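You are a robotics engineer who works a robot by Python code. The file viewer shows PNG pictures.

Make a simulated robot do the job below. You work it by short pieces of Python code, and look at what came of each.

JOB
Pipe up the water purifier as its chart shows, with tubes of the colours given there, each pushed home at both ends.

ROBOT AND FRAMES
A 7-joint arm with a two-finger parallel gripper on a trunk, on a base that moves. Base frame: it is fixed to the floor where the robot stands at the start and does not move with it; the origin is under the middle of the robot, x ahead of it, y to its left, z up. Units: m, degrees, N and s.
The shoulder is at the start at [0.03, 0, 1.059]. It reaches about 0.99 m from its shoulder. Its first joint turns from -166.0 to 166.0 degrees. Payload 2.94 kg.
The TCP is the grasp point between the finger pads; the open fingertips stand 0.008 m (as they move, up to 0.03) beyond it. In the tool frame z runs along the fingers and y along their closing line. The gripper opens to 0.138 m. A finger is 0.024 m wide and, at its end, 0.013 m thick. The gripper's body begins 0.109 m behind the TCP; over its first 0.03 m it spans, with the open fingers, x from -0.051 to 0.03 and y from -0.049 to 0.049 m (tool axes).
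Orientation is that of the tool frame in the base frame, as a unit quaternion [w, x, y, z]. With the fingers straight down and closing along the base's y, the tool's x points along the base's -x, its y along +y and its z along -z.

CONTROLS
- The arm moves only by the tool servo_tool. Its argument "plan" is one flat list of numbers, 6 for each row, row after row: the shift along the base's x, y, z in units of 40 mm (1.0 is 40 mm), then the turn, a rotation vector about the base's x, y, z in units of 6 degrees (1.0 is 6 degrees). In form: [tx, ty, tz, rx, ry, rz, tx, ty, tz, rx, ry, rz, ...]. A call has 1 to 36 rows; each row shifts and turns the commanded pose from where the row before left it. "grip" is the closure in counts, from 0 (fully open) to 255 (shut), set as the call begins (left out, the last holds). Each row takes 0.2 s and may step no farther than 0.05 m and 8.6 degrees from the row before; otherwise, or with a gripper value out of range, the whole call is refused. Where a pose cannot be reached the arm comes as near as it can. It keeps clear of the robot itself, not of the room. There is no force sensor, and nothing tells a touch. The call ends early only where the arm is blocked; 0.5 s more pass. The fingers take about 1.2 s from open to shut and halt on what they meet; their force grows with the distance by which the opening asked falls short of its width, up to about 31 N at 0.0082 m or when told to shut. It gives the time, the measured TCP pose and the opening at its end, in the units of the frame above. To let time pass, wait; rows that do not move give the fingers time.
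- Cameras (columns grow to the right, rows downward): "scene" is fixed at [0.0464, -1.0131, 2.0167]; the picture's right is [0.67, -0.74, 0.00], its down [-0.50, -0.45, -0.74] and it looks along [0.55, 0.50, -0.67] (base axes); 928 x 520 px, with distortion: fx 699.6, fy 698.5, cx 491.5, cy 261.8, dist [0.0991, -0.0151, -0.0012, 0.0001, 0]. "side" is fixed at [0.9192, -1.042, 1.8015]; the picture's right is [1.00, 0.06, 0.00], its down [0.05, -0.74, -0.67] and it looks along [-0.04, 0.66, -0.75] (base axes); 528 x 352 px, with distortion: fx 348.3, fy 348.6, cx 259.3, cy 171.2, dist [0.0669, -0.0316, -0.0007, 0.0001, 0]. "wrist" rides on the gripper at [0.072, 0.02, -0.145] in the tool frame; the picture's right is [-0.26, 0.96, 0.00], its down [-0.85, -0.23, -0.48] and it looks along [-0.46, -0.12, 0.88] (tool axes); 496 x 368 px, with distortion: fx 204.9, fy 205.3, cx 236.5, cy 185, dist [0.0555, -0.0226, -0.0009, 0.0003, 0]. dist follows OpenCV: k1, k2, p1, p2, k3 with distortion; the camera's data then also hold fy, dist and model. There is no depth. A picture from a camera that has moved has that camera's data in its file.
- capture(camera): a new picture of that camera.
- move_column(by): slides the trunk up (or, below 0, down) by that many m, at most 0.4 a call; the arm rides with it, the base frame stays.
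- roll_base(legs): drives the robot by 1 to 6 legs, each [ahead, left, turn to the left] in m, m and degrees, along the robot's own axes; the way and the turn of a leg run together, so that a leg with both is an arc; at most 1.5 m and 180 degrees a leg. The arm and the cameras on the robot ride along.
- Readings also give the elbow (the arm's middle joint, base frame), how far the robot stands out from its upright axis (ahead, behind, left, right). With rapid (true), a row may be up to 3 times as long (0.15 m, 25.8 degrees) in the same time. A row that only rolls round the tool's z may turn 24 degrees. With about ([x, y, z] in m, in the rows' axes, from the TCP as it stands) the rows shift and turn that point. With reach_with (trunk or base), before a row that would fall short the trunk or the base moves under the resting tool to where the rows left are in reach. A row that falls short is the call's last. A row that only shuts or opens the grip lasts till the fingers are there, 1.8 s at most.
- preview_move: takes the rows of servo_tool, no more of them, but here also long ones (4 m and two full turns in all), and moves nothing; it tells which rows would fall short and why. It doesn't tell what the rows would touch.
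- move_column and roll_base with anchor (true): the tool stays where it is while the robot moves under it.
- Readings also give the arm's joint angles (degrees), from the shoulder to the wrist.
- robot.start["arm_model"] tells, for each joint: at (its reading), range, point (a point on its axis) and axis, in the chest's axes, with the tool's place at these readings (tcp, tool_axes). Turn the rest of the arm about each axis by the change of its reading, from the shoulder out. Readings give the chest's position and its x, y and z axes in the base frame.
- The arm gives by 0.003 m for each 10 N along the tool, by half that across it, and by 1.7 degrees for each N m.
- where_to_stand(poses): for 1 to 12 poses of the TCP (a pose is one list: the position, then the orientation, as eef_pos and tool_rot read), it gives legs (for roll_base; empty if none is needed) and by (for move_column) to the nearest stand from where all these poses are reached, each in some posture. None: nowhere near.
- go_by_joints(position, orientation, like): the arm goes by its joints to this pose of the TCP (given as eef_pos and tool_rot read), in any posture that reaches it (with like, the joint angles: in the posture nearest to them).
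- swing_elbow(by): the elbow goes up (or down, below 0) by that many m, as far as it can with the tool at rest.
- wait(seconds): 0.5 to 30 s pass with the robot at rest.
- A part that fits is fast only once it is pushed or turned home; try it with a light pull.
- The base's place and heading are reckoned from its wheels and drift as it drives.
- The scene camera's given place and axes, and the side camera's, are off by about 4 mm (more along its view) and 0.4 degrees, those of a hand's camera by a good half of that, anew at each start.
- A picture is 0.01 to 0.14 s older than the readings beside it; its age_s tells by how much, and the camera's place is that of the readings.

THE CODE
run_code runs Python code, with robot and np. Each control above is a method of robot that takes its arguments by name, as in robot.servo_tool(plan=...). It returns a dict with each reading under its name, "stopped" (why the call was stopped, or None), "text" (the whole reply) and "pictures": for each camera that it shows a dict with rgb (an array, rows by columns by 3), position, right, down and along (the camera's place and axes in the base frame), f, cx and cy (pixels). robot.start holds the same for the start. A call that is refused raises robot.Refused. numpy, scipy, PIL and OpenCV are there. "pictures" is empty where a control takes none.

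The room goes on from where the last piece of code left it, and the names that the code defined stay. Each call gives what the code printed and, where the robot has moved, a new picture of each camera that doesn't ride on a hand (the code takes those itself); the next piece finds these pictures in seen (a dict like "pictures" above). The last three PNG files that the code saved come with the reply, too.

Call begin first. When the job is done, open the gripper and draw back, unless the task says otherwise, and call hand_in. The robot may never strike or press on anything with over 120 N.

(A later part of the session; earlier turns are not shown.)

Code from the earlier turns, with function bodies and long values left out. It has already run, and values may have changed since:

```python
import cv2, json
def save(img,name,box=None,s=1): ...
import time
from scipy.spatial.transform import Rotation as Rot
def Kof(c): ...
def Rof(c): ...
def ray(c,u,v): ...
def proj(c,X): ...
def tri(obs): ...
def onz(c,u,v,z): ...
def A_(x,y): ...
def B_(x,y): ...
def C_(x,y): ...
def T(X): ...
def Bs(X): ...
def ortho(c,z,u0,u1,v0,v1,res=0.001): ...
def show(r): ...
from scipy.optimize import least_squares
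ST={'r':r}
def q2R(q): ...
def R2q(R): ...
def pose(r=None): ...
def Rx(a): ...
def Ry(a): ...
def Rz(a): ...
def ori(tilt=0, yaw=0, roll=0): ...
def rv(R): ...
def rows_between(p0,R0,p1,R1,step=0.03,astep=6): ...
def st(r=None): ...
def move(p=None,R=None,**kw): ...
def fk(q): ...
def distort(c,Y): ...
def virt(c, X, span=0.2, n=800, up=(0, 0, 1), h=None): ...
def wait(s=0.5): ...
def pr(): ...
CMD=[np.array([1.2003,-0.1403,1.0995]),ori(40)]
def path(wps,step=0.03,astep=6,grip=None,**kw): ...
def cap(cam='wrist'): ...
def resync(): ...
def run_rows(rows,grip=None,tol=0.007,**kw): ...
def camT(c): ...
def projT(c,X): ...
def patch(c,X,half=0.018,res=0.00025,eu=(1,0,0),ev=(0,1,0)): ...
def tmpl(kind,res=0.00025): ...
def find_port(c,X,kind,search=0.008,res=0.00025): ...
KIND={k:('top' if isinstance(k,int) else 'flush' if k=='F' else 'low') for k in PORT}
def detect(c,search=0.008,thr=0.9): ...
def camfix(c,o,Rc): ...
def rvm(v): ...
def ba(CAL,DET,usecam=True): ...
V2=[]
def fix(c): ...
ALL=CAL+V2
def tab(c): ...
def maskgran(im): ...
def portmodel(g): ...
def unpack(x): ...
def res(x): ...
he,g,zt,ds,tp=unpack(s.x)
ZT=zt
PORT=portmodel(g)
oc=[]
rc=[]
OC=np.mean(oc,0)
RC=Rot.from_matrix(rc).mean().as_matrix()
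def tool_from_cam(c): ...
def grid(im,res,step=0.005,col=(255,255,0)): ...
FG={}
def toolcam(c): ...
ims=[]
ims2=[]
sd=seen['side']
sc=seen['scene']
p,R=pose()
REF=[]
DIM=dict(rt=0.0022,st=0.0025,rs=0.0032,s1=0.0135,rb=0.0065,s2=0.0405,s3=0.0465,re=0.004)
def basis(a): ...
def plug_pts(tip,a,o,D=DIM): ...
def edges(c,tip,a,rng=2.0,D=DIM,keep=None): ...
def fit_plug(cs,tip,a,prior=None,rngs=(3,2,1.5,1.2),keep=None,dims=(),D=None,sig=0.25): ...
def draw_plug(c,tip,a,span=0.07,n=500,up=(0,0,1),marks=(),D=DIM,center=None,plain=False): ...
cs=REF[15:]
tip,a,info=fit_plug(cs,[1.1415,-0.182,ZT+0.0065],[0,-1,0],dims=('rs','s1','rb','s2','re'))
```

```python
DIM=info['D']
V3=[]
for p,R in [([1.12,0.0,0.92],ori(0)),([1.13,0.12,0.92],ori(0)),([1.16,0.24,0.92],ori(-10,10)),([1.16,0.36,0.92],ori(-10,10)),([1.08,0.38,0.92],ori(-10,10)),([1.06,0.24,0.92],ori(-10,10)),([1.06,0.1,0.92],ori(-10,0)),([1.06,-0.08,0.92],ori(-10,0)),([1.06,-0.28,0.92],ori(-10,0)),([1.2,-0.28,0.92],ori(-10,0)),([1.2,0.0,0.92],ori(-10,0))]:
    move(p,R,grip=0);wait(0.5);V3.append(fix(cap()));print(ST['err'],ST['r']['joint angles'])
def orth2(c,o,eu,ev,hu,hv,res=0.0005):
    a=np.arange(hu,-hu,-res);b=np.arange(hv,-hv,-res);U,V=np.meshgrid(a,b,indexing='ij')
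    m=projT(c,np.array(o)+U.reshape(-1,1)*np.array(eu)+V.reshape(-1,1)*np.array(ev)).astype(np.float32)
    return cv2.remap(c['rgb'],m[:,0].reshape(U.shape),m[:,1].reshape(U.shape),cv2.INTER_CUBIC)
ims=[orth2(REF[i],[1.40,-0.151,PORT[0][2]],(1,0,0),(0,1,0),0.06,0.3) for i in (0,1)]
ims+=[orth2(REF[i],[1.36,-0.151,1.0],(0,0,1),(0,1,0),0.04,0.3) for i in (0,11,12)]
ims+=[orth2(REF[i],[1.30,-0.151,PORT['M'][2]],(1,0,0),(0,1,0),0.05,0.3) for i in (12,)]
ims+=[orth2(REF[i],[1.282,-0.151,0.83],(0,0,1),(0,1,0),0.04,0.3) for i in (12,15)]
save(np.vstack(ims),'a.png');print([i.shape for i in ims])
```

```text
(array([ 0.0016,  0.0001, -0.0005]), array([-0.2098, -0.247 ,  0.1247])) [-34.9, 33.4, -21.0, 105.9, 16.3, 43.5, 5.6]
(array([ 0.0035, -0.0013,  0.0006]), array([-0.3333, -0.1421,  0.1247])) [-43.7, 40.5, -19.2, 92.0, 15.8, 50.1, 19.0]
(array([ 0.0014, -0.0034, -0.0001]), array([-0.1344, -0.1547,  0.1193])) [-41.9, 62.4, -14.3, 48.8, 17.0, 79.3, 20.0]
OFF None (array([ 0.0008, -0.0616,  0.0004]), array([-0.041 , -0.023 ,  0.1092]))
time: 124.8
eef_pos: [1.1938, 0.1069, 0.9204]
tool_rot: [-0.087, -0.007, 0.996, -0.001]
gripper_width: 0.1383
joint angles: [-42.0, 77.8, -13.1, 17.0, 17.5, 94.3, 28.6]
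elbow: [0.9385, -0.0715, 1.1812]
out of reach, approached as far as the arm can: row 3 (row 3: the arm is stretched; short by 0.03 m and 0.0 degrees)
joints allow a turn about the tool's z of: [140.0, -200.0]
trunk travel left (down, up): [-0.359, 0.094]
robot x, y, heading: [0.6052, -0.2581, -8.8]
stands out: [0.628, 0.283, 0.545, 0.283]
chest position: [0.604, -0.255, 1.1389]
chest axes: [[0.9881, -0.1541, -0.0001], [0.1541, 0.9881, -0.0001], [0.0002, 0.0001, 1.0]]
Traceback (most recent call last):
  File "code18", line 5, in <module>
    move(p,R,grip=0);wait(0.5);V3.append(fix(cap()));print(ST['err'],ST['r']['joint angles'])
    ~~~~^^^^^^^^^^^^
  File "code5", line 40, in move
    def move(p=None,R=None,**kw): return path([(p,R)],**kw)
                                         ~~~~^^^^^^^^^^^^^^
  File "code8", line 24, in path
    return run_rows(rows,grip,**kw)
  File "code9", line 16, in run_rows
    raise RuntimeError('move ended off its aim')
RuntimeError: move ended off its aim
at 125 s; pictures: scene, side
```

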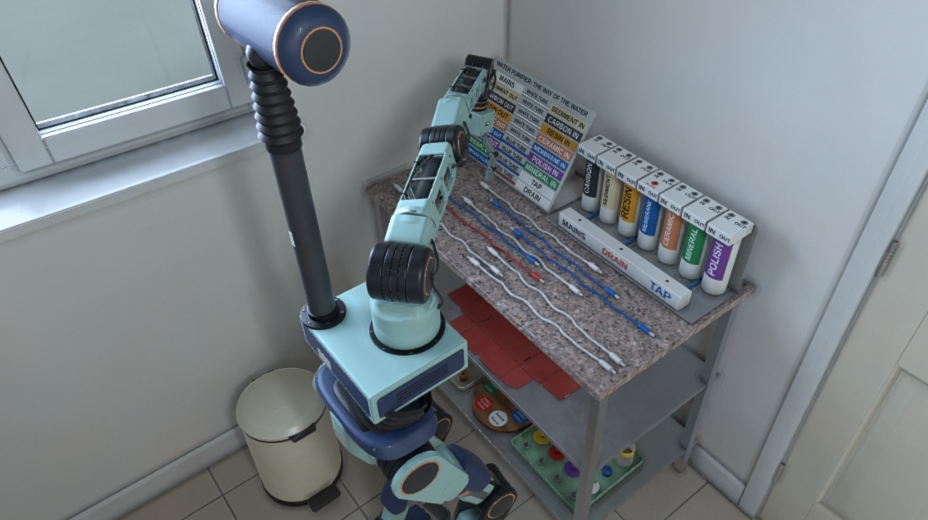

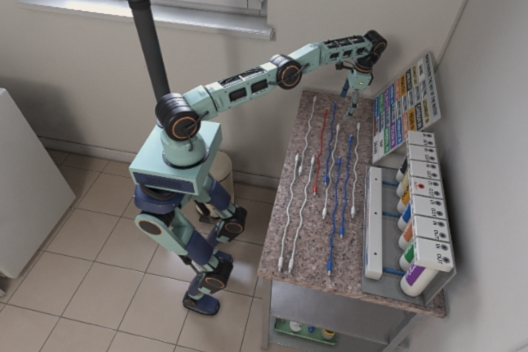

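```python
def shoulder():
    r=ST['r'];return T(np.array(r['chest position'])+0.03*np.array(r['chest axes'][0]))
def reach(p,R): return np.linalg.norm(np.array(p)-0.272*R[:,2]-shoulder())
def path(wps,step=0.03,astep=6,grip=None,**kw):
    p,R=CMD;rows=[]
    for p1,R1 in wps:
        p1=p if p1 is None else np.array(p1,float);R1=R if R1 is None else R1
        d=reach(p1,R1)
        if d>0.70 or d<0.27: raise RuntimeError('reach %.3f at %s'%(d,p1))
        rows+=rows_between(p,R,p1,R1,step,astep);p,R=p1,R1
    return run_rows(rows,grip,**kw)
move([1.12,0.2,0.93],ori(0))
for p,R in [([1.16,0.22,0.90],ori(-20,-70)),([1.16,0.32,0.90],ori(-25,-80)),([1.08,0.34,0.90],ori(-20,-70)),([1.06,0.2,0.90],ori(-10,-40)),([1.06,0.1,0.92],ori(-10,0)),([1.06,-0.08,0.92],ori(-10,0)),([1.06,-0.28,0.92],ori(-10,0)),([1.2,-0.28,0.92],ori(-5,0)),([1.2,0.0,0.92],ori(-5,0))]:
    move(p,R,grip=0);wait(0.5);V3.append(fix(cap()));print(ST['err'],ST['r']['joint angles'])
def orth2(c,o,eu,ev,hu,hv,res=0.0005):
    a=np.arange(hu,-hu,-res);b=np.arange(hv,-hv,-res);U,V=np.meshgrid(a,b,indexing='ij')
    m=projT(c,np.array(o)+U.reshape(-1,1)*np.array(eu)+V.reshape(-1,1)*np.array(ev)).astype(np.float32)
    return cv2.remap(c['rgb'],m[:,0].reshape(U.shape),m[:,1].reshape(U.shape),cv2.INTER_CUBIC)
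ims=[orth2(REF[i],[1.40,-0.151,PORT[0][2]],(1,0,0),(0,1,0),0.06,0.3) for i in (0,1)]
ims+=[orth2(REF[i],[1.36,-0.151,1.0],(0,0,1),(0,1,0),0.04,0.3) for i in (0,11,12)]
ims+=[orth2(REF[i],[1.30,-0.151,PORT['M'][2]],(1,0,0),(0,1,0),0.05,0.3) for i in (12,)]
ims+=[orth2(REF[i],[1.282,-0.151,0.83],(0,0,1),(0,1,0),0.04,0.3) for i in (12,15)]
save(np.vstack(ims),'a.png');print([i.shape for i in ims])
```

```text
(array([ 0.0026, -0.0005, -0.0011]), array([-0.3851,  0.0319, -0.2083])) [-41.4, 52.8, -21.8, 76.3, 44.6, 58.7, 72.8]
(array([0.0011, 0.0003, 0.0006]), array([-0.1803,  0.0409, -0.2693])) [-45.4, 57.7, -19.7, 67.3, 49.5, 55.4, 87.9]
(array([-0.0006,  0.0015, -0.0004]), array([-0.1331,  0.0152, -0.2261])) [-54.7, 53.3, -21.2, 75.1, 45.0, 54.3, 86.1]
(array([ 0.0009,  0.0007, -0.0005]), array([ 0.2581, -0.2205,  0.0493])) [-52.4, 43.5, -22.2, 92.7, 31.6, 52.9, 55.1]
(array([ 0.0011, -0.0014, -0.0016]), array([ 0.2344, -0.3104, -0.1619])) [-42.3, 36.8, -16.9, 99.8, 18.2, 54.9, 16.7]
(array([-0.0004, -0.0033,  0.0008]), array([ 0.3289, -0.1881, -0.2847])) [-26.9, 29.8, -21.8, 113.4, 15.8, 49.7, -3.9]
(array([ 0.0004, -0.0014, -0.0013]), array([ 0.3196, -0.0743, -0.2839])) [-5.0, 32.3, -26.6, 110.7, 14.1, 50.3, -28.4]
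(array([ 0.0007, -0.0017,  0.0004]), array([ 0.1376,  0.1902, -0.3572])) [-1.5, 45.5, -22.6, 84.0, 17.3, 58.9, -24.5]
(array([ 0.0008, -0.0017, -0.0007]), array([-0.0759,  0.0528, -0.224 ])) [-27.7, 45.9, -19.8, 82.2, 17.8, 59.8, 3.9]
[(240, 1200, 3), (240, 1200, 3), (160, 1200, 3), (160, 1200, 3), (160, 1200, 3), (200, 1200, 3), (160, 1200, 3), (160, 1200, 3)]
at 147 s; pictures: scene, side, a.png
```

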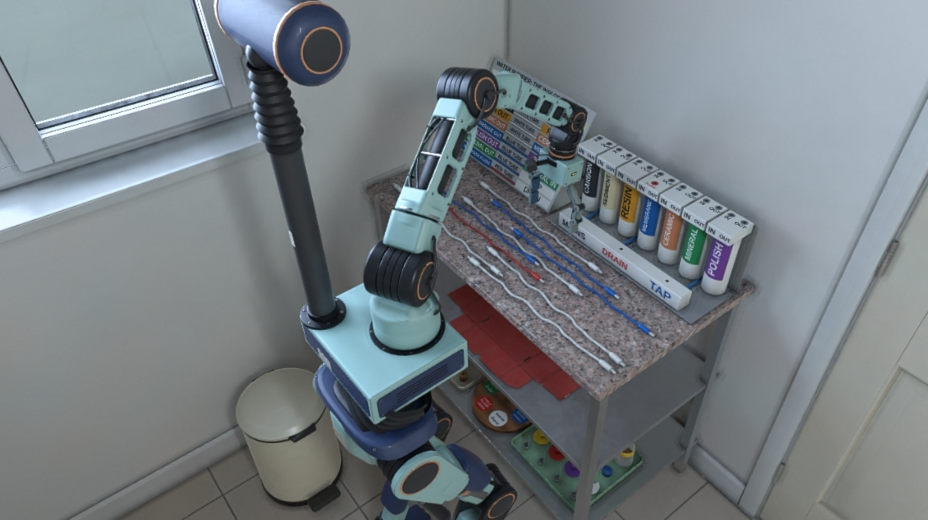

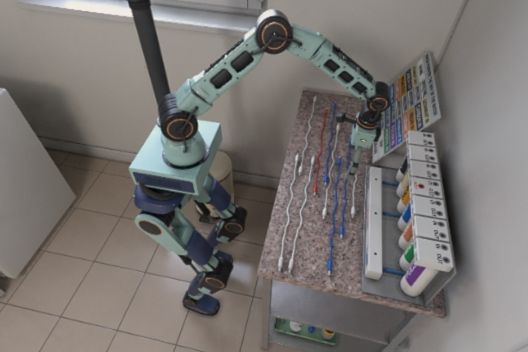

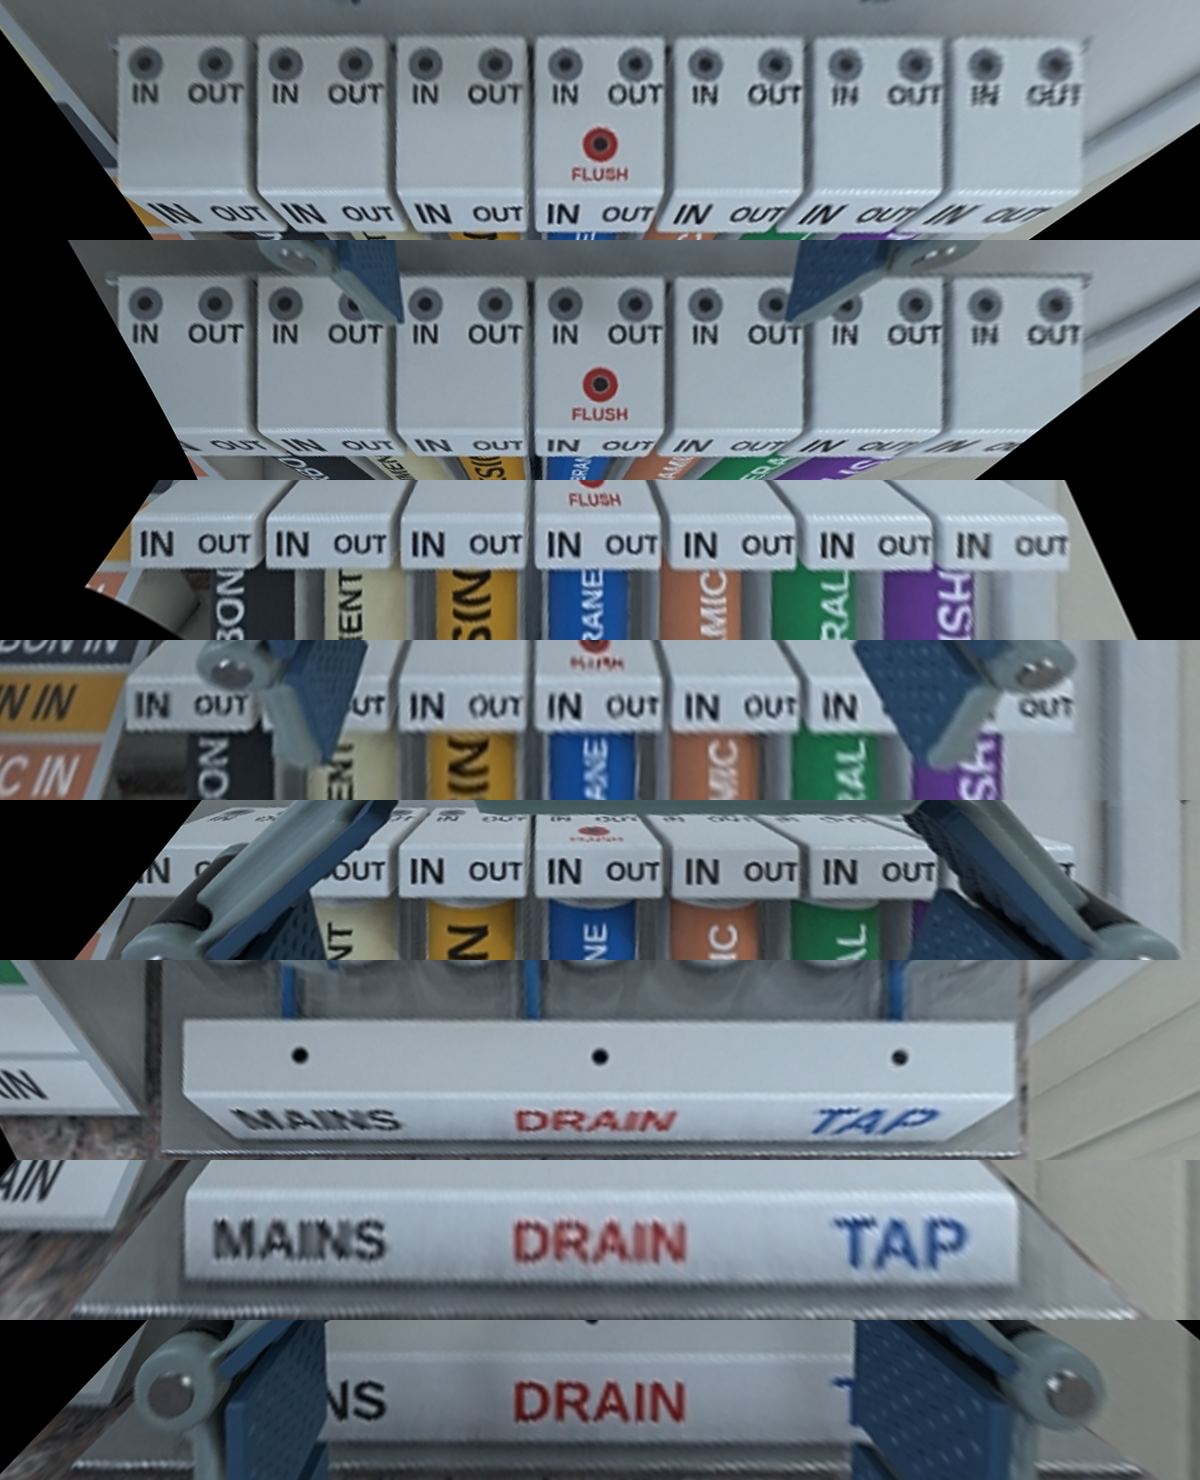

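```python
MK=np.zeros((368,496),np.uint8)
for poly in [[(305,360),(335,415),(290,475),(240,565),(250,640),(150,670),(80,555),(160,495),(190,425)],[(648,268),(700,263),(795,285),(800,330),(952,360),(930,490),(880,560),(735,580),(740,520),(780,455),(648,340)],[(0,690),(220,630),(650,560),(890,550),(992,640),(992,736),(0,736)]]:
    cv2.fillPoly(MK,[(np.array(poly)/2).astype(np.int32)],1)
MK=cv2.dilate(MK,np.ones((5,5),np.uint8))
PRES=0.0005
def gray(c):
    if 'g32' not in c: c['g32']=c['rgb'].astype(np.float32)[...,1].copy()
    return c['g32']
def rect(c,P_,m=0,color=False):
    a=-np.arange(-P_['hu']-m,P_['hu']+m+1)*PRES;b=-np.arange(-P_['hv']-m,P_['hv']+m+1)*PRES
    U,V=np.meshgrid(a,b,indexing='ij')
    q=projT(c,P_['X']+U.reshape(-1,1)*P_['eu']+V.reshape(-1,1)*P_['ev']).astype(np.float32)
    if q.min()<2 or q[:,0].max()>493 or q[:,1].max()>365: return None,None
    im=cv2.remap(c['rgb'] if color else gray(c),q[:,0].reshape(U.shape),q[:,1].reshape(U.shape),cv2.INTER_CUBIC)
    return (im if color else cv2.GaussianBlur(im,(0,0),1.6)),q
def qual(c,P_):
    o,_=camT(c);w=o-P_['X'];d=np.linalg.norm(w);cs_=abs(w@np.cross(P_['eu'],P_['ev']))/d
    return d,cs_
def match(c,P_,m=8):
    w,q=rect(c,P_,m)
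    if w is None: return None
    s=cv2.matchTemplate(w,P_['t'],cv2.TM_CCOEFF_NORMED);a,b=np.unravel_index(s.argmax(),s.shape)
    if s[a,b]<0.88 or a in (0,2*m) or b in (0,2*m): return None
    da=0.5*(s[a-1,b]-s[a+1,b])/(s[a-1,b]-2*s[a,b]+s[a+1,b]);db=0.5*(s[a,b-1]-s[a,b+1])/(s[a,b-1]-2*s[a,b]+s[a,b+1])
    return projT(c,P_['X']-(a+da-m)*PRES*P_['eu']-(b+db-m)*PRES*P_['ev'])[0]
def make_patch(P_,views,gran=False):
    best=sorted([(qual(c,P_)[0]/max(qual(c,P_)[1],1e-3),i) for i,c in enumerate(views)])
    for sc_,i in best:
        if sc_>0.42: break
        c=views[i];t,q=rect(c,P_)
        if t is None or MK[q[:,1].astype(int),q[:,0].astype(int)].any(): continue
        if gran:
            pt=rect(c,P_,color=True)[0].astype(float)
            if ((pt[...,2]-pt[...,0])>14).mean()>0.03 or ((pt[...,0]-pt[...,1])>50).mean()>0.02: return None
        P_['t']=t;P_['ref']=c;return P_
EU,EV,EZ=np.eye(3)
MAP=[]
def addtable(views):
    have={P_.get('key') for P_ in MAP}
    for iu,u in enumerate(np.arange(0.99,1.262,0.0168)):
        for iv,v in enumerate(np.arange(-0.39,0.5,0.03)):
            if (iu,iv) in have: continue
            P_=dict(X=np.array([u,v,ZT]),eu=EU,ev=EV,hu=13,hv=18,key=(iu,iv),kind='table')
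            vs=[c for c in views if qual(c,P_)[0]/max(qual(c,P_)[1],1e-3)<0.3]
            P_=make_patch(P_,vs,True)
            if P_: MAP.append(P_)
for i in range(14):
    P_=make_patch(dict(X=PORT[i]+[-0.016,0.0,0],eu=EU,ev=EV,hu=13,hv=24,kind='top'),REF[:12])
    if P_: MAP.append(P_)
    P_=make_patch(dict(X=np.array([1.3645,PORT[i][1],1.003]),eu=EZ,ev=EV,hu=16,hv=24,kind='front'),REF[:15])
    if P_: MAP.append(P_)
for v in [0.03,0.0,-0.03,-0.12,-0.15,-0.18,-0.275,-0.32]:
    P_=make_patch(dict(X=np.array([1.2835,v,0.829]),eu=EZ,ev=EV,hu=26,hv=28,kind='block'),REF[12:])
    if P_: MAP.append(P_)
# true depth of the face patches by triangulation
for P_ in MAP:
    ob=[]
    for c in REF:
        d,cs_=qual(c,P_)
        if d<0.4 and cs_>0.35:
            p=match(c,P_)
            if p is not None: ob.append((c,*p))
    if len(ob)>=3:
        X,e=tri(ob);print(P_['kind'],len(ob),(1000*(T(X)-P_['X'])).round(1),end='; ')
    else: print(P_['kind'],len(ob),end='; ')
```

```text
top 3 [ 0.1  0.  -0. ]; front 5 [-0.1 -0.1  0.2]; top 5 [ 0.  -0.  -0.1]; front 5 [-0.2 -0.   0.1]; top 6 [ 0.   0.  -0.1]; front 6 [-0.3  0.1  0.2]; top 9 [-0.1 -0.  -0. ]; front 6 [-0.4  0.2  0.3]; top 8 [ 0.  -0.  -0.1]; front 10 [-0.4  0.   0.1]; top 10 [ 0.  0. -0.]; front 12 [-0.6  0.1  0.2]; top 11 [-0. -0. -0.]; front 12 [-0.6  0.1  0.2]; top 12 [-0.  -0.1 -0.1]; front 11 [-0.7  0.2  0.3]; top 12 [ 0.  -0.1 -0. ]; front 10 [-0.7  0.3  0.3]; top 9 [ 0.  0. -0.]; front 9 [-0.8 -0.6  0.8]; top 9 [ 0.   0.  -0.1]; front 10 [-0.8 -0.4  0.9]; top 8 [-0.1  0.   0. ]; front 6 [-1.  -0.2  1. ]; top 7 [-0.1  0.   0.1]; front 5 [-0.7  0.1  0.8]; top 5 [-0.  -0.2 -0. ]; front 5 [-0.9  0.4  0.9]; block 5 [-1.2 -0.3  0.9]; block 9 [-1.3 -0.1  1.1]; block 9 [-1.6 -0.3  1. ]; block 9 [-1.8 -0.   1.1];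 block 9 [-1.9 -0.8  2.3]; block 9 [-2.1  1.   1.4]; block 5 [-2.3  1.4  1.4];
at 147 s; pictures: none, as the robot has not moved
```

```python
MAP=[P_ for P_ in MAP if P_['kind']=='top']
for i in range(14):
    v=PORT[i][1];P_=make_patch(dict(X=np.array([1.3639+0.002*(v+0.151),v,1.003]),eu=EZ,ev=EV,hu=16,hv=24,kind='front'),REF[:15])
    if P_: MAP.append(P_)
for v in [0.03,0.0,-0.03,-0.12,-0.15,-0.18,-0.275,-0.32]:
    P_=make_patch(dict(X=np.array([1.2818+0.002*(v+0.151),v,0.829]),eu=EZ,ev=EV,hu=26,hv=28,kind='block'),REF[12:])
    if P_: MAP.append(P_)
addtable(REF[12:])
def localize(c,verbose=False,maxn=45):
    """c: a picture with the mount corrected; returns it with its place fitted to the map"""
    X=[];Q=[];W=[];cand=[]
    ctr=projT(c,np.array([P_['X'] for P_ in MAP]))
    for P_,p in zip(MAP,ctr):
        if not(8<p[0]<488 and 8<p[1]<300): continue
        d,cs_=qual(c,P_)
        if d<0.42 and cs_>0.25: cand.append((d/cs_**0.5,len(cand),P_))
    for _,_,P_ in sorted(cand):
        p=match(c,P_,6)
        if p is not None: X.append(P_['X']);Q.append(p);W.append(0.2)
        if len(X)>=maxn: break
    for k,Y in PORT.items():
        p=projT(c,Y)[0];w=camT(c)[0]-Y
        if 8<p[0]<488 and 8<p[1]<300 and np.linalg.norm(w)<0.4 and w[2]/np.linalg.norm(w)>0.22:
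            Z,s_=find_port(c,Y,KIND[k],0.004)
            if s_>0.93: X.append(Y);Q.append(projT(c,Z)[0]);W.append(0.12)
    o,Rc=camT(c);X=np.array(X);Q=np.array(Q);W=np.array(W)[:,None]
    def res(x):
        pr_=[x[:3]/0.0007,x[3:]/np.radians(0.04)]
        if len(X): pr_.append(((projT(camfix(c,o+x[:3],rvm(x[3:])@Rc),X)-Q)/W).ravel())
        return np.concatenate(pr_)
    s=least_squares(res,np.zeros(6),x_scale=1e-3,loss='soft_l1')
    d=camfix(c,o+s.x[:3],rvm(s.x[3:])@Rc);d['nfix']=len(X);d['sd']=np.sqrt(np.diag(np.linalg.inv(s.jac.T@s.jac)))[:3]*1000
    if verbose: print('fix n',len(X),'shift',(s.x[:3]*1000).round(2),np.degrees(s.x[3:]).round(2),'rms %.2f'%np.sqrt(np.mean(s.fun**2)),'sd',d['sd'].round(2))
    return d
t0=time.time()
V3r=[]
for i in [11,0,1,2,3,4,5,6,7,8,9,10]:
    d=localize(V3[i],True);V3r.append(d);addtable([d])
print(len(MAP),time.time()-t0)
for i in (3,7,13,19,24):
    d=localize(fix(ALL[i]),True);print((1000*(camT(d)[0]-camT(REF[i])[0])).round(2))
def mosaic(views,z,u0,u1,v0,v1,res=0.0007):
    us=np.arange(u1,u0,-res);vs=np.arange(v1,v0,-res);U,V=np.meshgrid(us,vs,indexing='ij')
    X=np.stack([U.ravel(),V.ravel(),np.full(U.size,z)],1);best=np.full(U.size,9.);out=np.zeros((U.size,3),np.uint8)
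    for c in views:
        q=projT(c,X).astype(np.float32);o,_=camT(c);d=np.linalg.norm(X-o,axis=1);sc_=d**3/(o[2]-z)**2
        ok=(q[:,0]>1)&(q[:,0]<494)&(q[:,1]>1)&(q[:,1]<366);ok[ok]&=MK[q[ok,1].astype(int),q[ok,0].astype(int)]==0;ok&=sc_<best
        im=cv2.remap(c['rgb'],q[:,0].reshape(U.shape),q[:,1].reshape(U.shape),cv2.INTER_LINEAR).reshape(-1,3)
        out[ok]=im[ok];best[ok]=sc_[ok]
    return out.reshape(*U.shape,3)
def axes_on(im,u1,v1,res,step=0.05):
    im=im.copy()
    for u in np.arange(np.ceil((u1-im.shape[0]*res)/step)*step,u1,step):
        y=int(round((u1-u)/res));cv2.putText(im,'%.2f'%u,(0,y+4),0,0.45,(255,255,0),1)
        for v in np.arange(np.ceil((v1-im.shape[1]*res)/step)*step,v1,step): cv2.circle(im,(int(round((v1-v)/res)),y),2,(255,255,0),-1)
    for v in np.arange(np.ceil((v1-im.shape[1]*res)/step)*step,v1,step): cv2.putText(im,'%.2f'%v,(int((v1-v)/res)-18,12),0,0.45,(255,255,0),1)
    return im
save(axes_on(mosaic(V3r+REF[15:],ZT+0.0065,0.95,1.33,-0.43,0.55),1.33,0.55,0.0007),'a.png')
```

```text
fix n 47 shift [-0.89  1.21 -0.36] [0.   0.04 0.01] rms 0.68 sd [0.25 0.18 0.14]
fix n 47 shift [-0.47  0.45 -0.07] [ 0.04  0.01 -0.06] rms 0.90 sd [0.19 0.27 0.15]
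fix n 46 shift [ 0.2   0.56 -0.96] [-0.04  0.02  0.02] rms 1.03 sd [0.21 0.21 0.22]
fix n 38 shift [-0.33  0.28 -1.37] [0.03 0.01 0.  ] rms 0.78 sd [0.2  0.19 0.25]
fix n 41 shift [-0.89  0.54  0.14] [ 0.    0.01 -0.02] rms 1.34 sd [0.19 0.18 0.14]
fix n 39 shift [-1.88  1.08  0.36] [ 0.01  0.02 -0.01] rms 0.54 sd [0.21 0.19 0.17]
fix n 45 shift [-0.22 -0.35  0.48] [-0.01 -0.   -0.05] rms 0.45 sd [0.18 0.19 0.13]
fix n 45 shift [-1.15 -0.53 -0.87] [-0.02  0.03 -0.05] rms 0.98 sd [0.22 0.2  0.12]
fix n 45 shift [-0.64 -0.64  0.5 ] [0. 0. 0.] rms 0.78 sd [0.19 0.19 0.13]
fix n 45 shift [-1.12 -0.42 -0.32] [0.02 0.02 0.01] rms 1.07 sd [0.21 0.21 0.11]
fix n 45 shift [-0.44  1.23 -0.62] [ 0.    0.01 -0.02] rms 0.94 sd [0.2  0.2  0.14]
fix n 46 shift [-1.31  1.46  0.07] [ 0.01  0.01 -0.07] rms 0.57 sd [0.19 0.19 0.12]
296 3.3809611797332764
fix n 26 shift [-0.67  0.35  0.24] [-0.01  0.02 -0.  ] rms 0.49 sd [0.12 0.12 0.15]
[-0.01 -0.02  0.07]
fix n 22 shift [ 0.34 -0.16  0.79] [ 0.02 -0.   -0.  ] rms 0.60 sd [0.11 0.13 0.14]
[ 0.01 -0.03  0.02]
fix n 37 shift [0.59 0.83 0.32] [-0.01  0.01 -0.06] rms 0.66 sd [0.14 0.15 0.14]
[0.06 0.16 0.19]
fix n 47 shift [-0.29 -1.24  0.05] [-0.   -0.   -0.07] rms 0.52 sd [0.16 0.14 0.11]
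[0.11 0.06 0.09]
fix n 45 shift [-1.98  0.81  0.03] [-0.    0.02 -0.06] rms 0.72 sd [0.19 0.17 0.11]
[-0.08  0.06  0.08]
at 147 s; pictures: a.png
```

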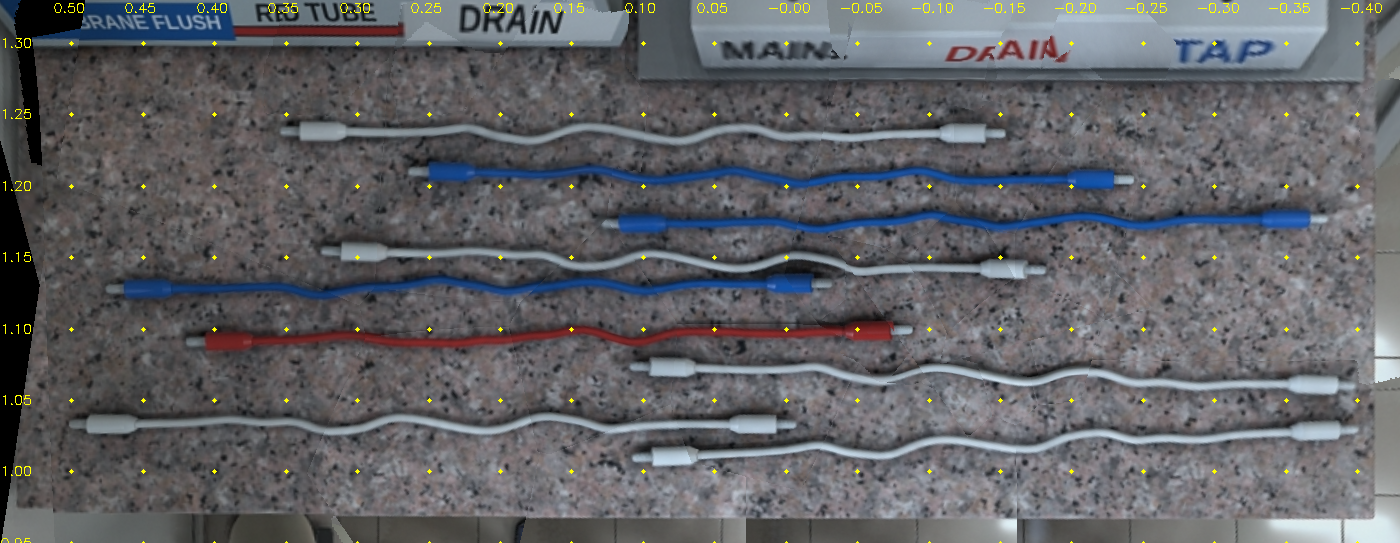

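```python
def look(verbose=False,settle=0.5):
    if settle: wait(settle)
    c=localize(fix(cap()),verbose);c['p'],c['R']=tool_from_cam(c);ST['c']=c;return c
def shift(d,dR=None,step=0.01,grip=None,**kw):
    return path([(CMD[0]+np.array(d),CMD[1] if dR is None else dR@CMD[1])],step=step,grip=grip,**kw)
def servo(p,R,tol=0.0004,n=4,verbose=True):
    for i in range(n+1):
        c=look();e=np.array(p)-c['p'];er=rv(R@c['R'].T)
        if verbose: print(' servo e',(e*1000).round(2),np.degrees(er).round(2),'n',c['nfix'])
        if (np.linalg.norm(e)<tol and np.linalg.norm(er)<0.01) or i==n: return c
        shift(e,rvm(er) if np.linalg.norm(er)>0.008 else None)
def pick_pose(tip,a,al=40,sg=0.0342,clr=0.0):
    yaw=np.degrees(np.arctan2(a[1],a[0]))-180;yaw=(yaw+180)%360-180
    R=ori(-al,yaw);s_,c_=np.sin(np.radians(al)),np.cos(np.radians(al))
    n_=np.array([-s_,0,c_]);ax=np.array([c_,0,s_])
    h=0.012*s_+0.0285*c_+clr-0.0065
    # middle of the chord that the axis cuts from the pad
    p1=np.array([-0.012,0,(h-0.012*s_)/c_]);x2=min(0.012,(0.0255*c_-h)/s_);p2=np.array([x2,0,(h+x2*s_)/c_])
    g_=(p1+p2)/2;G=np.array(tip)-np.array(a)*sg
    return G-R@g_,R
tip,a,info=fit_plug([REF[i] for i in (15,16,17,18,19,20)],[1.2365,-0.153,ZT+0.0065],[0,-1,0]);print(tip,a,info['rms'],info['n'])
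pp,Rp=pick_pose(tip,a);print(pp)
path([([1.2,-0.1,0.92],ori(-10,45)),(pp+[0,0,0.05],Rp)],grip=218);st()
shift([0,0,-0.03])
c=servo(pp+[0,0,0.02],Rp);print(c['w'])
save(c['rgb'],'a.png',s=2);save(draw_plug(c,tip,a,0.09,700,up=-a),'b.png')
```

```text
[ 1.2362 -0.1532  0.8102] [-0.0291 -0.9978  0.059 ] 0.6132828392138193 [39, 39, 39, 39, 39, 39]
[ 1.2374 -0.1111  0.8312]
t 150.6 p [ 1.2388 -0.1115  0.8812] z [-0.023 -0.636 -0.771] y [-0.999  0.034  0.002] w 0.02 q [-30.6, 61.3, -18.8, 70.5, -21.7, 67.1, -57.0] chest z 1.14 
 servo e [-0.46  1.16  0.05] [-0.5  -0.03  0.41] n 47
 servo e [-0.22 -0.26  0.12] [ 0.2   0.05 -0.08] n 47
0.02
at 153 s; pictures: scene, side, a.png, b.png
```

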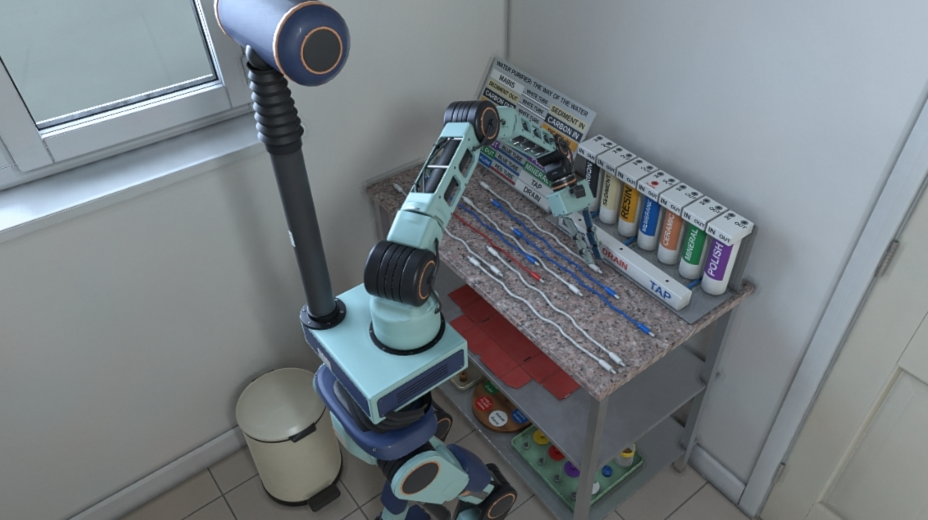

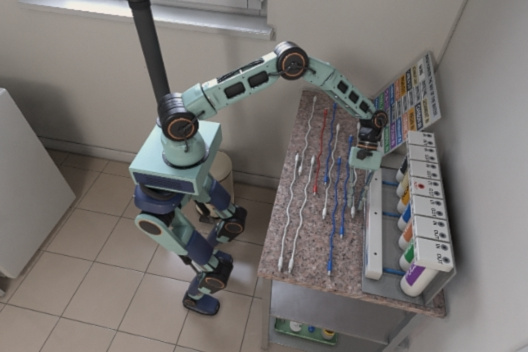

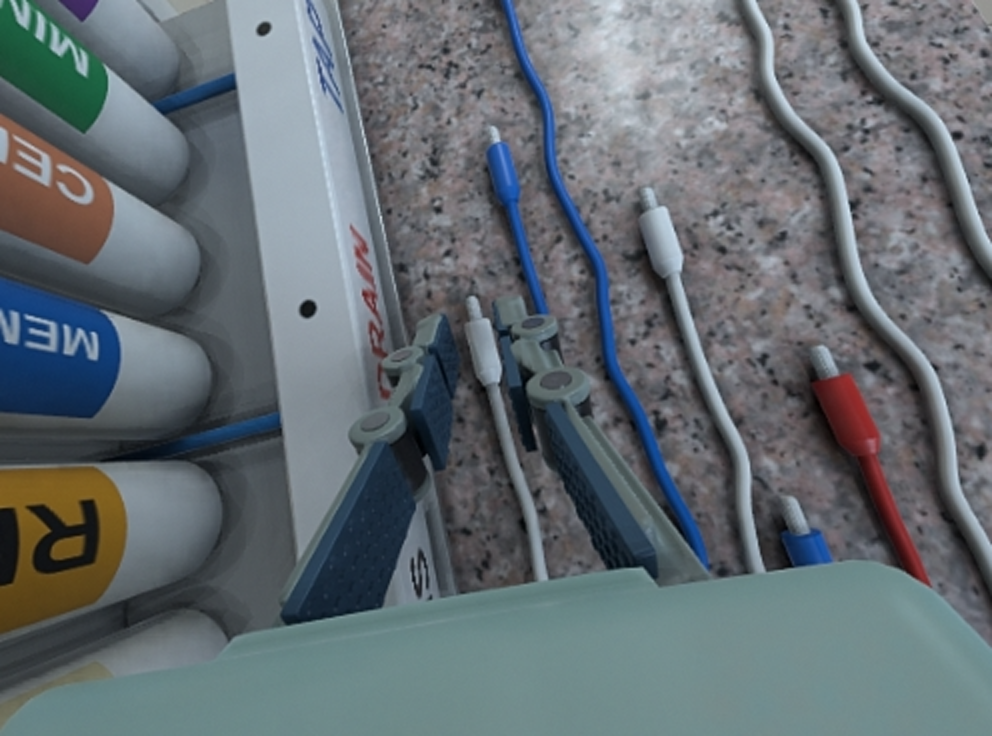

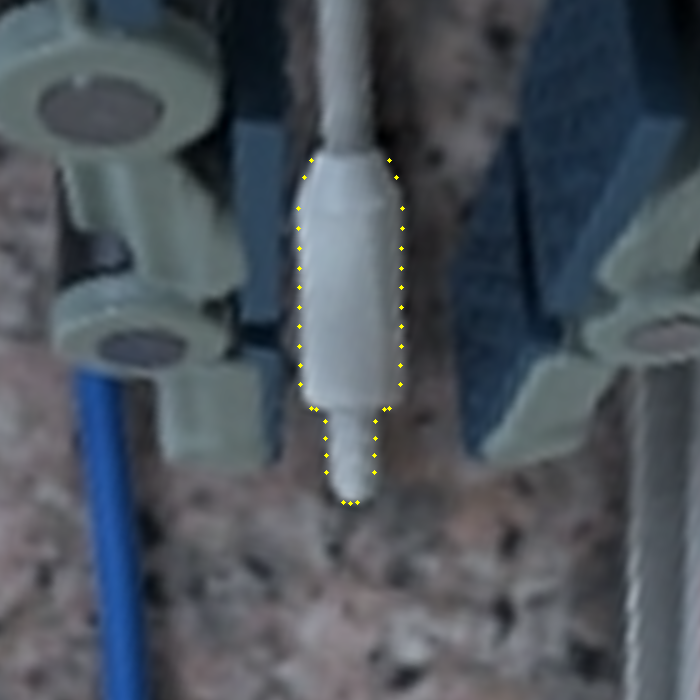

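```python
shift([0,0,-0.015]);c=servo(pp+[0,0,0.005],Rp)
z0=c['p'][2];cz0=CMD[0][2];R0=c['R']
for i in range(7):
    shift([0,0,-0.001]);c=look()
    lag=(c['p'][2]-z0)-(CMD[0][2]-cz0)
    print('rel',((c['p']-pp)*1000).round(2),'lag %.2f'%(lag*1000),np.degrees(rv(c['R']@R0.T)).round(2),c['w'])
    if lag>0.0007: break
save(draw_plug(c,tip,a,0.09,700,up=-a),'b.png')
```

```text
servo e [-0.79 -1.07 -0.72] [ 0.23  0.1  -0.1 ] n 46
 servo e [ 1.16 -0.03  0.24] [ 0.17  0.02 -0.07] n 46
 servo e [-0.1   0.27  0.82] [ 0.19  0.06 -0.07] n 46
 servo e [-0.03  0.15 -0.2 ] [ 0.25  0.08 -0.09] n 46
rel [ 0.09 -0.17  4.1 ] lag -0.10 [ 0.03  0.05 -0.01] 0.02
rel [ 0.1  -0.16  4.17] lag 0.97 [ 0.03  0.04 -0.01] 0.02
at 159 s; pictures: scene, side, b.png
```

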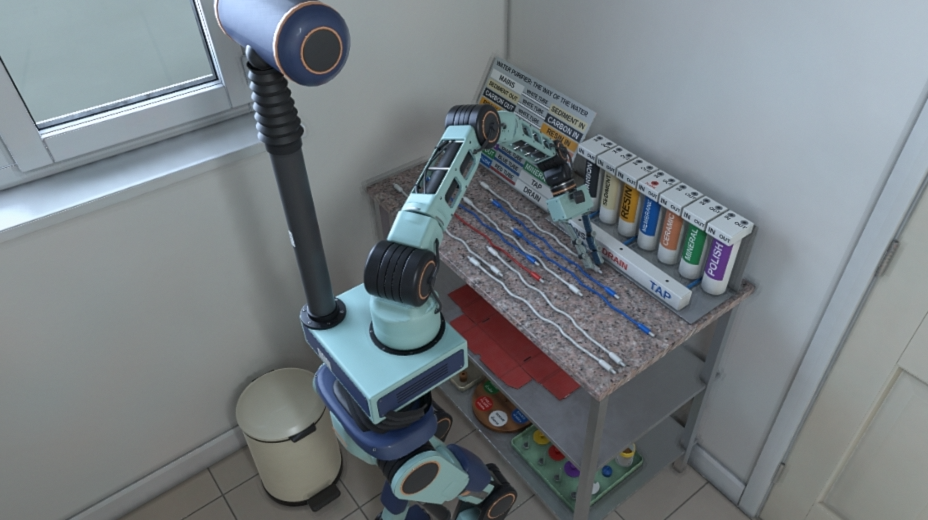

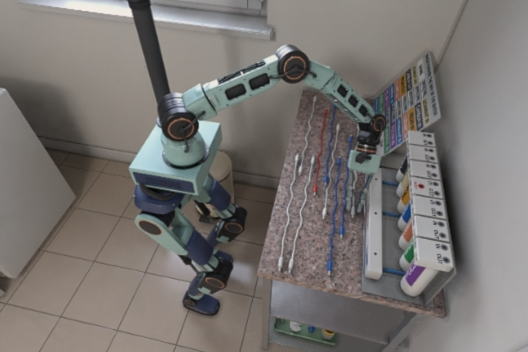

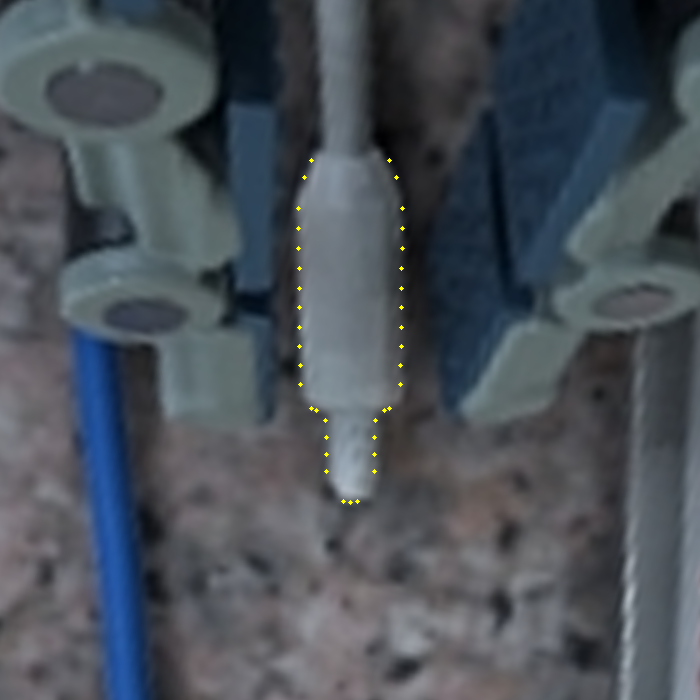

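```python
for i in range(7):
    shift([0,0,-0.001]);c=look()
    lag=(c['p'][2]-z0)-(CMD[0][2]-cz0)
    print('rel',((c['p']-pp)*1000).round(2),'lag %.2f'%(lag*1000),np.degrees(rv(c['R']@R0.T)).round(2),c['w'],c['q'])
    if lag>0.0018: break
save(draw_plug(c,tip,a,0.09,700,up=-a),'b.png')
```

```text
rel [ 0.09 -0.18  3.07] lag 0.87 [ 0.03  0.06 -0.01] 0.02 [-30.8, 66.3, -18.4, 69.2, -22.0, 64.2, -54.3]
rel [0.6  0.22 1.72] lag 0.52 [ 0.07  0.09 -0.02] 0.02 [-30.8, 66.6, -18.4, 69.0, -22.0, 64.2, -54.3]
rel [0.61 0.23 0.69] lag 0.49 [ 0.05  0.06 -0.02] 0.02 [-30.7, 66.7, -18.4, 68.9, -22.0, 64.2, -54.3]
rel [ 0.57  0.31 -0.27] lag 0.53 [ 0.03  0.02 -0.  ] 0.02 [-30.7, 66.8, -18.4, 68.9, -22.0, 64.1, -54.2]
rel [ 0.58  0.29 -1.33] lag 0.47 [ 0.04  0.05 -0.02] 0.02 [-30.7, 67.0, -18.3, 68.7, -22.0, 64.1, -54.2]
rel [ 0.57  0.31 -1.35] lag 1.45 [ 0.01  0.03 -0.01] 0.02 [-30.7, 67.0, -18.3, 68.7, -22.0, 64.2, -54.2]
rel [ 0.56  0.37 -1.47] lag 2.33 [-0.12  0.02 -0.01] 0.02 [-30.7, 67.2, -18.3, 68.5, -22.1, 64.3, -54.1]
at 166 s; pictures: scene, side, b.png
```

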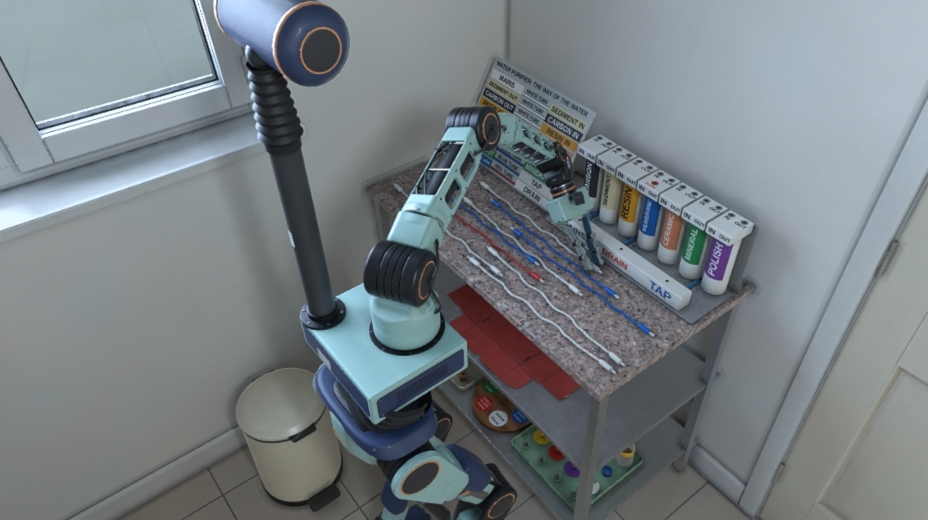

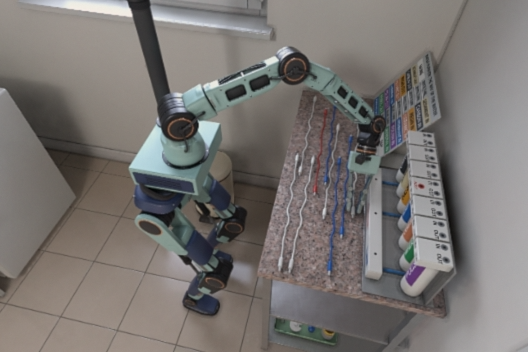

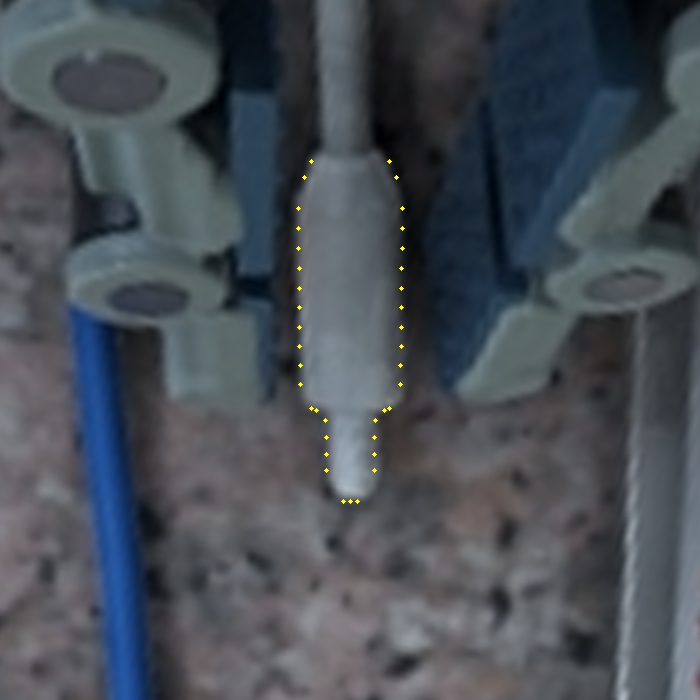

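```python
shift([0,0,0.001])
run_rows([[0]*6]*3,grip=255)
c=look(True);print(c['w'],((c['p']-pp)*1000).round(2),np.degrees(rv(c['R']@R0.T)).round(2))
def inhand(c,tip,a,extra=None,keep=None,rngs=(2,1.5,1.2)):
    p,R=c['p'],c['R']
    def prior(t,b):
        tt=R.T@(t-p);bb=R.T@b;g_=tt-bb*0.03
        out=[(g_[1]-Y0)/0.0003,bb[1]/0.02]
        return out+(extra(t,b) if extra else [])
    t,b,info=fit_plug([c],tip,a,prior=prior,keep=keep,rngs=rngs)
    return t,b,R.T@(t-p),R.T@b,info
Y0=0.0003
t1,a1,tt,aa,info=inhand(c,tip,a,lambda t,b:[((t-b*0.037)[2]-ZT-0.0065)/0.0003,(b[2]-a[2])/0.05])
print(t1,a1,tt,aa,np.degrees(np.arctan2(aa[2],aa[0])),info['rms'],info['sd'],info['n'])
im1=draw_plug(c,t1,a1,0.07,600,up=-a1)
shift([0,0,0.03]);c=look(True);print(c['w'])
t2,a2,tt2,aa2,info=inhand(c,c['p']+c['R']@tt,c['R']@aa)
print(tt2,aa2,np.degrees(np.arctan2(aa2[2],aa2[0])),info['rms'],info['sd'],info['n'])
save(np.hstack([im1,draw_plug(c,c['p']+c['R']@tt,c['R']@aa,0.07,600,up=-a2)]),'b.png')
```

```text
fix n 46 shift [-0.84 -0.64  0.12] [-0.01  0.08 -0.03] rms 1.45 sd [0.18 0.12 0.1 ]
0.0138 [-0.26 -0.12 -1.93] [-0.04  0.04 -0.03]
[ 1.2357 -0.1534  0.8083] [-0.0276 -0.9996  0.0003] [0.0186 0.0003 0.0433] [ 0.7629 -0.0004  0.6465] 40.279118397181925 0.8306743297901314 [0.1222 0.211  0.6671 0.2644 0.5331] [33]
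fix n 47 shift [ 0.43 -0.63  0.05] [-0.08 -0.02 -0.09] rms 1.19 sd [0.16 0.18 0.13]
0.0138
[ 0.0177 -0.0005  0.0469] [ 0.7864 -0.0123  0.6177] 38.148646551728504 1.0116257098287225 [0.201  0.6694 1.4199 0.4193 0.7763] [31]
at 169 s; pictures: scene, side, b.png
```

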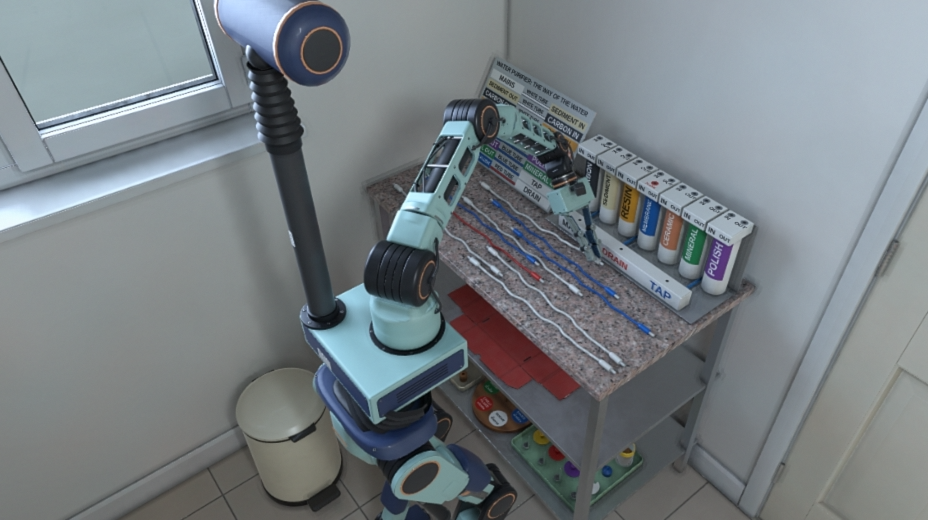

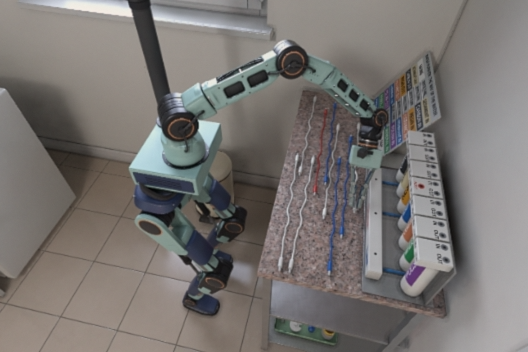

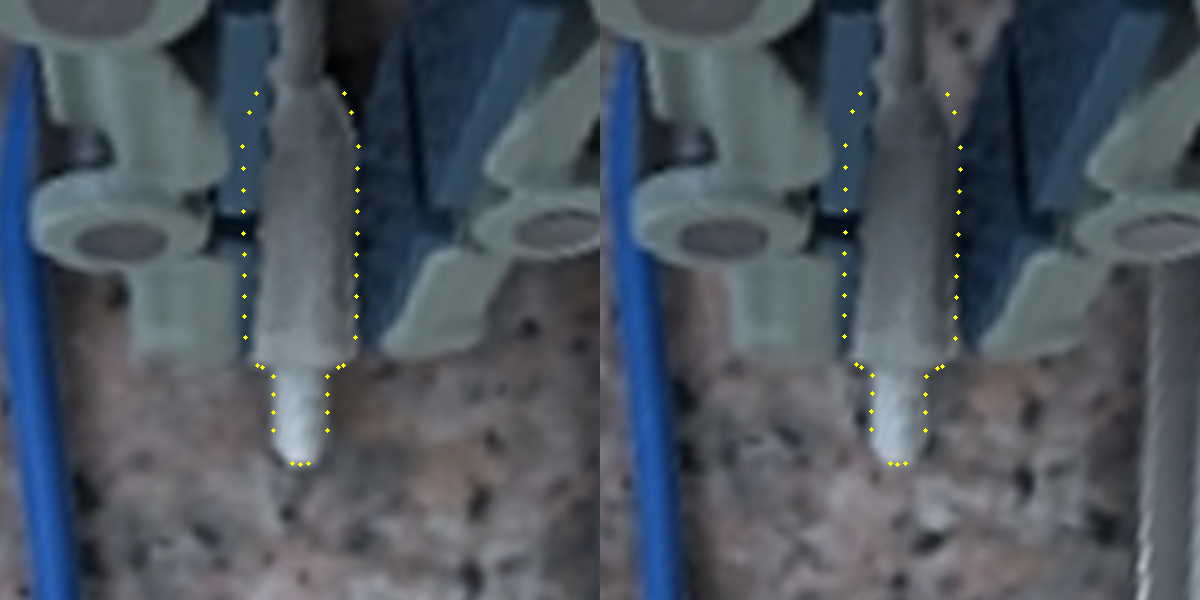

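```python
H=dict(tt=tt,aa=aa)
def ins_R(yaw=0):
    aa=H['aa'];al=np.degrees(np.arctan2(aa[2],aa[0]));R=ori(90-al,yaw)
    b=R@aa;w=np.cross(b,[0,0,-1]);return rvm(w)@R
def tcp_for(tip,R): return np.array(tip)-R@H['tt']
def tipmove(wps,**kw):
    p,R=CMD;t=p+R@H['tt'];out=[]
    for t1,R1 in wps:
        t1=t if t1 is None else np.array(t1,float);R1=R if R1 is None else R1
        w=rv(R1@R.T);n=max(1,int(np.ceil(np.degrees(np.linalg.norm(w))/kw.get('astep',6)*1.001)),int(np.ceil(np.linalg.norm(t1-t)/kw.get('step',0.03)*1.3)))
        for i in range(1,n+1):
            Ri=rvm(w*i/n)@R;out.append((t+(t1-t)*i/n-Ri@H['tt'],Ri))
        t,R=t1,R1
    return path(out,**kw)
def fixedviews(name='a.png'):
    s=cap('scene');d=cap('side')
    a_=cv2.resize(s['rgb'][60:400,380:800],None,fx=2.4,fy=2.4,interpolation=cv2.INTER_CUBIC)
    b_=cv2.resize(d['rgb'][50:322,250:490],None,fx=3,fy=3,interpolation=cv2.INTER_CUBIC)
    save(np.hstack([a_,b_]),name);return s,d
tipmove([([1.22,-0.11,0.93],None),([1.22,-0.03,0.97],ins_R())],step=0.02,astep=5);st()
c=look(True);fixedviews();save(c['rgb'][::-1,::-1],'b.png',s=2)
save(draw_plug(c,c['p']+c['R']@tt,c['R']@aa,0.07,600),'c.png')
```

```text
t 175.6 p [ 1.1993 -0.0313  1.012 ] z [ 0.767 -0.001 -0.641] y [-0.     1.    -0.002] w 0.0138 q [-57.7, 22.6, -41.6, 132.3, 14.7, -16.9, 9.2] chest z 1.1395 
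fix n 28 shift [ 0.74 -0.77 -0.34] [ 0.06 -0.03 -0.  ] rms 0.60 sd [0.21 0.25 0.26]
at 177 s; pictures: scene, side, a.png, b.png, c.png
```

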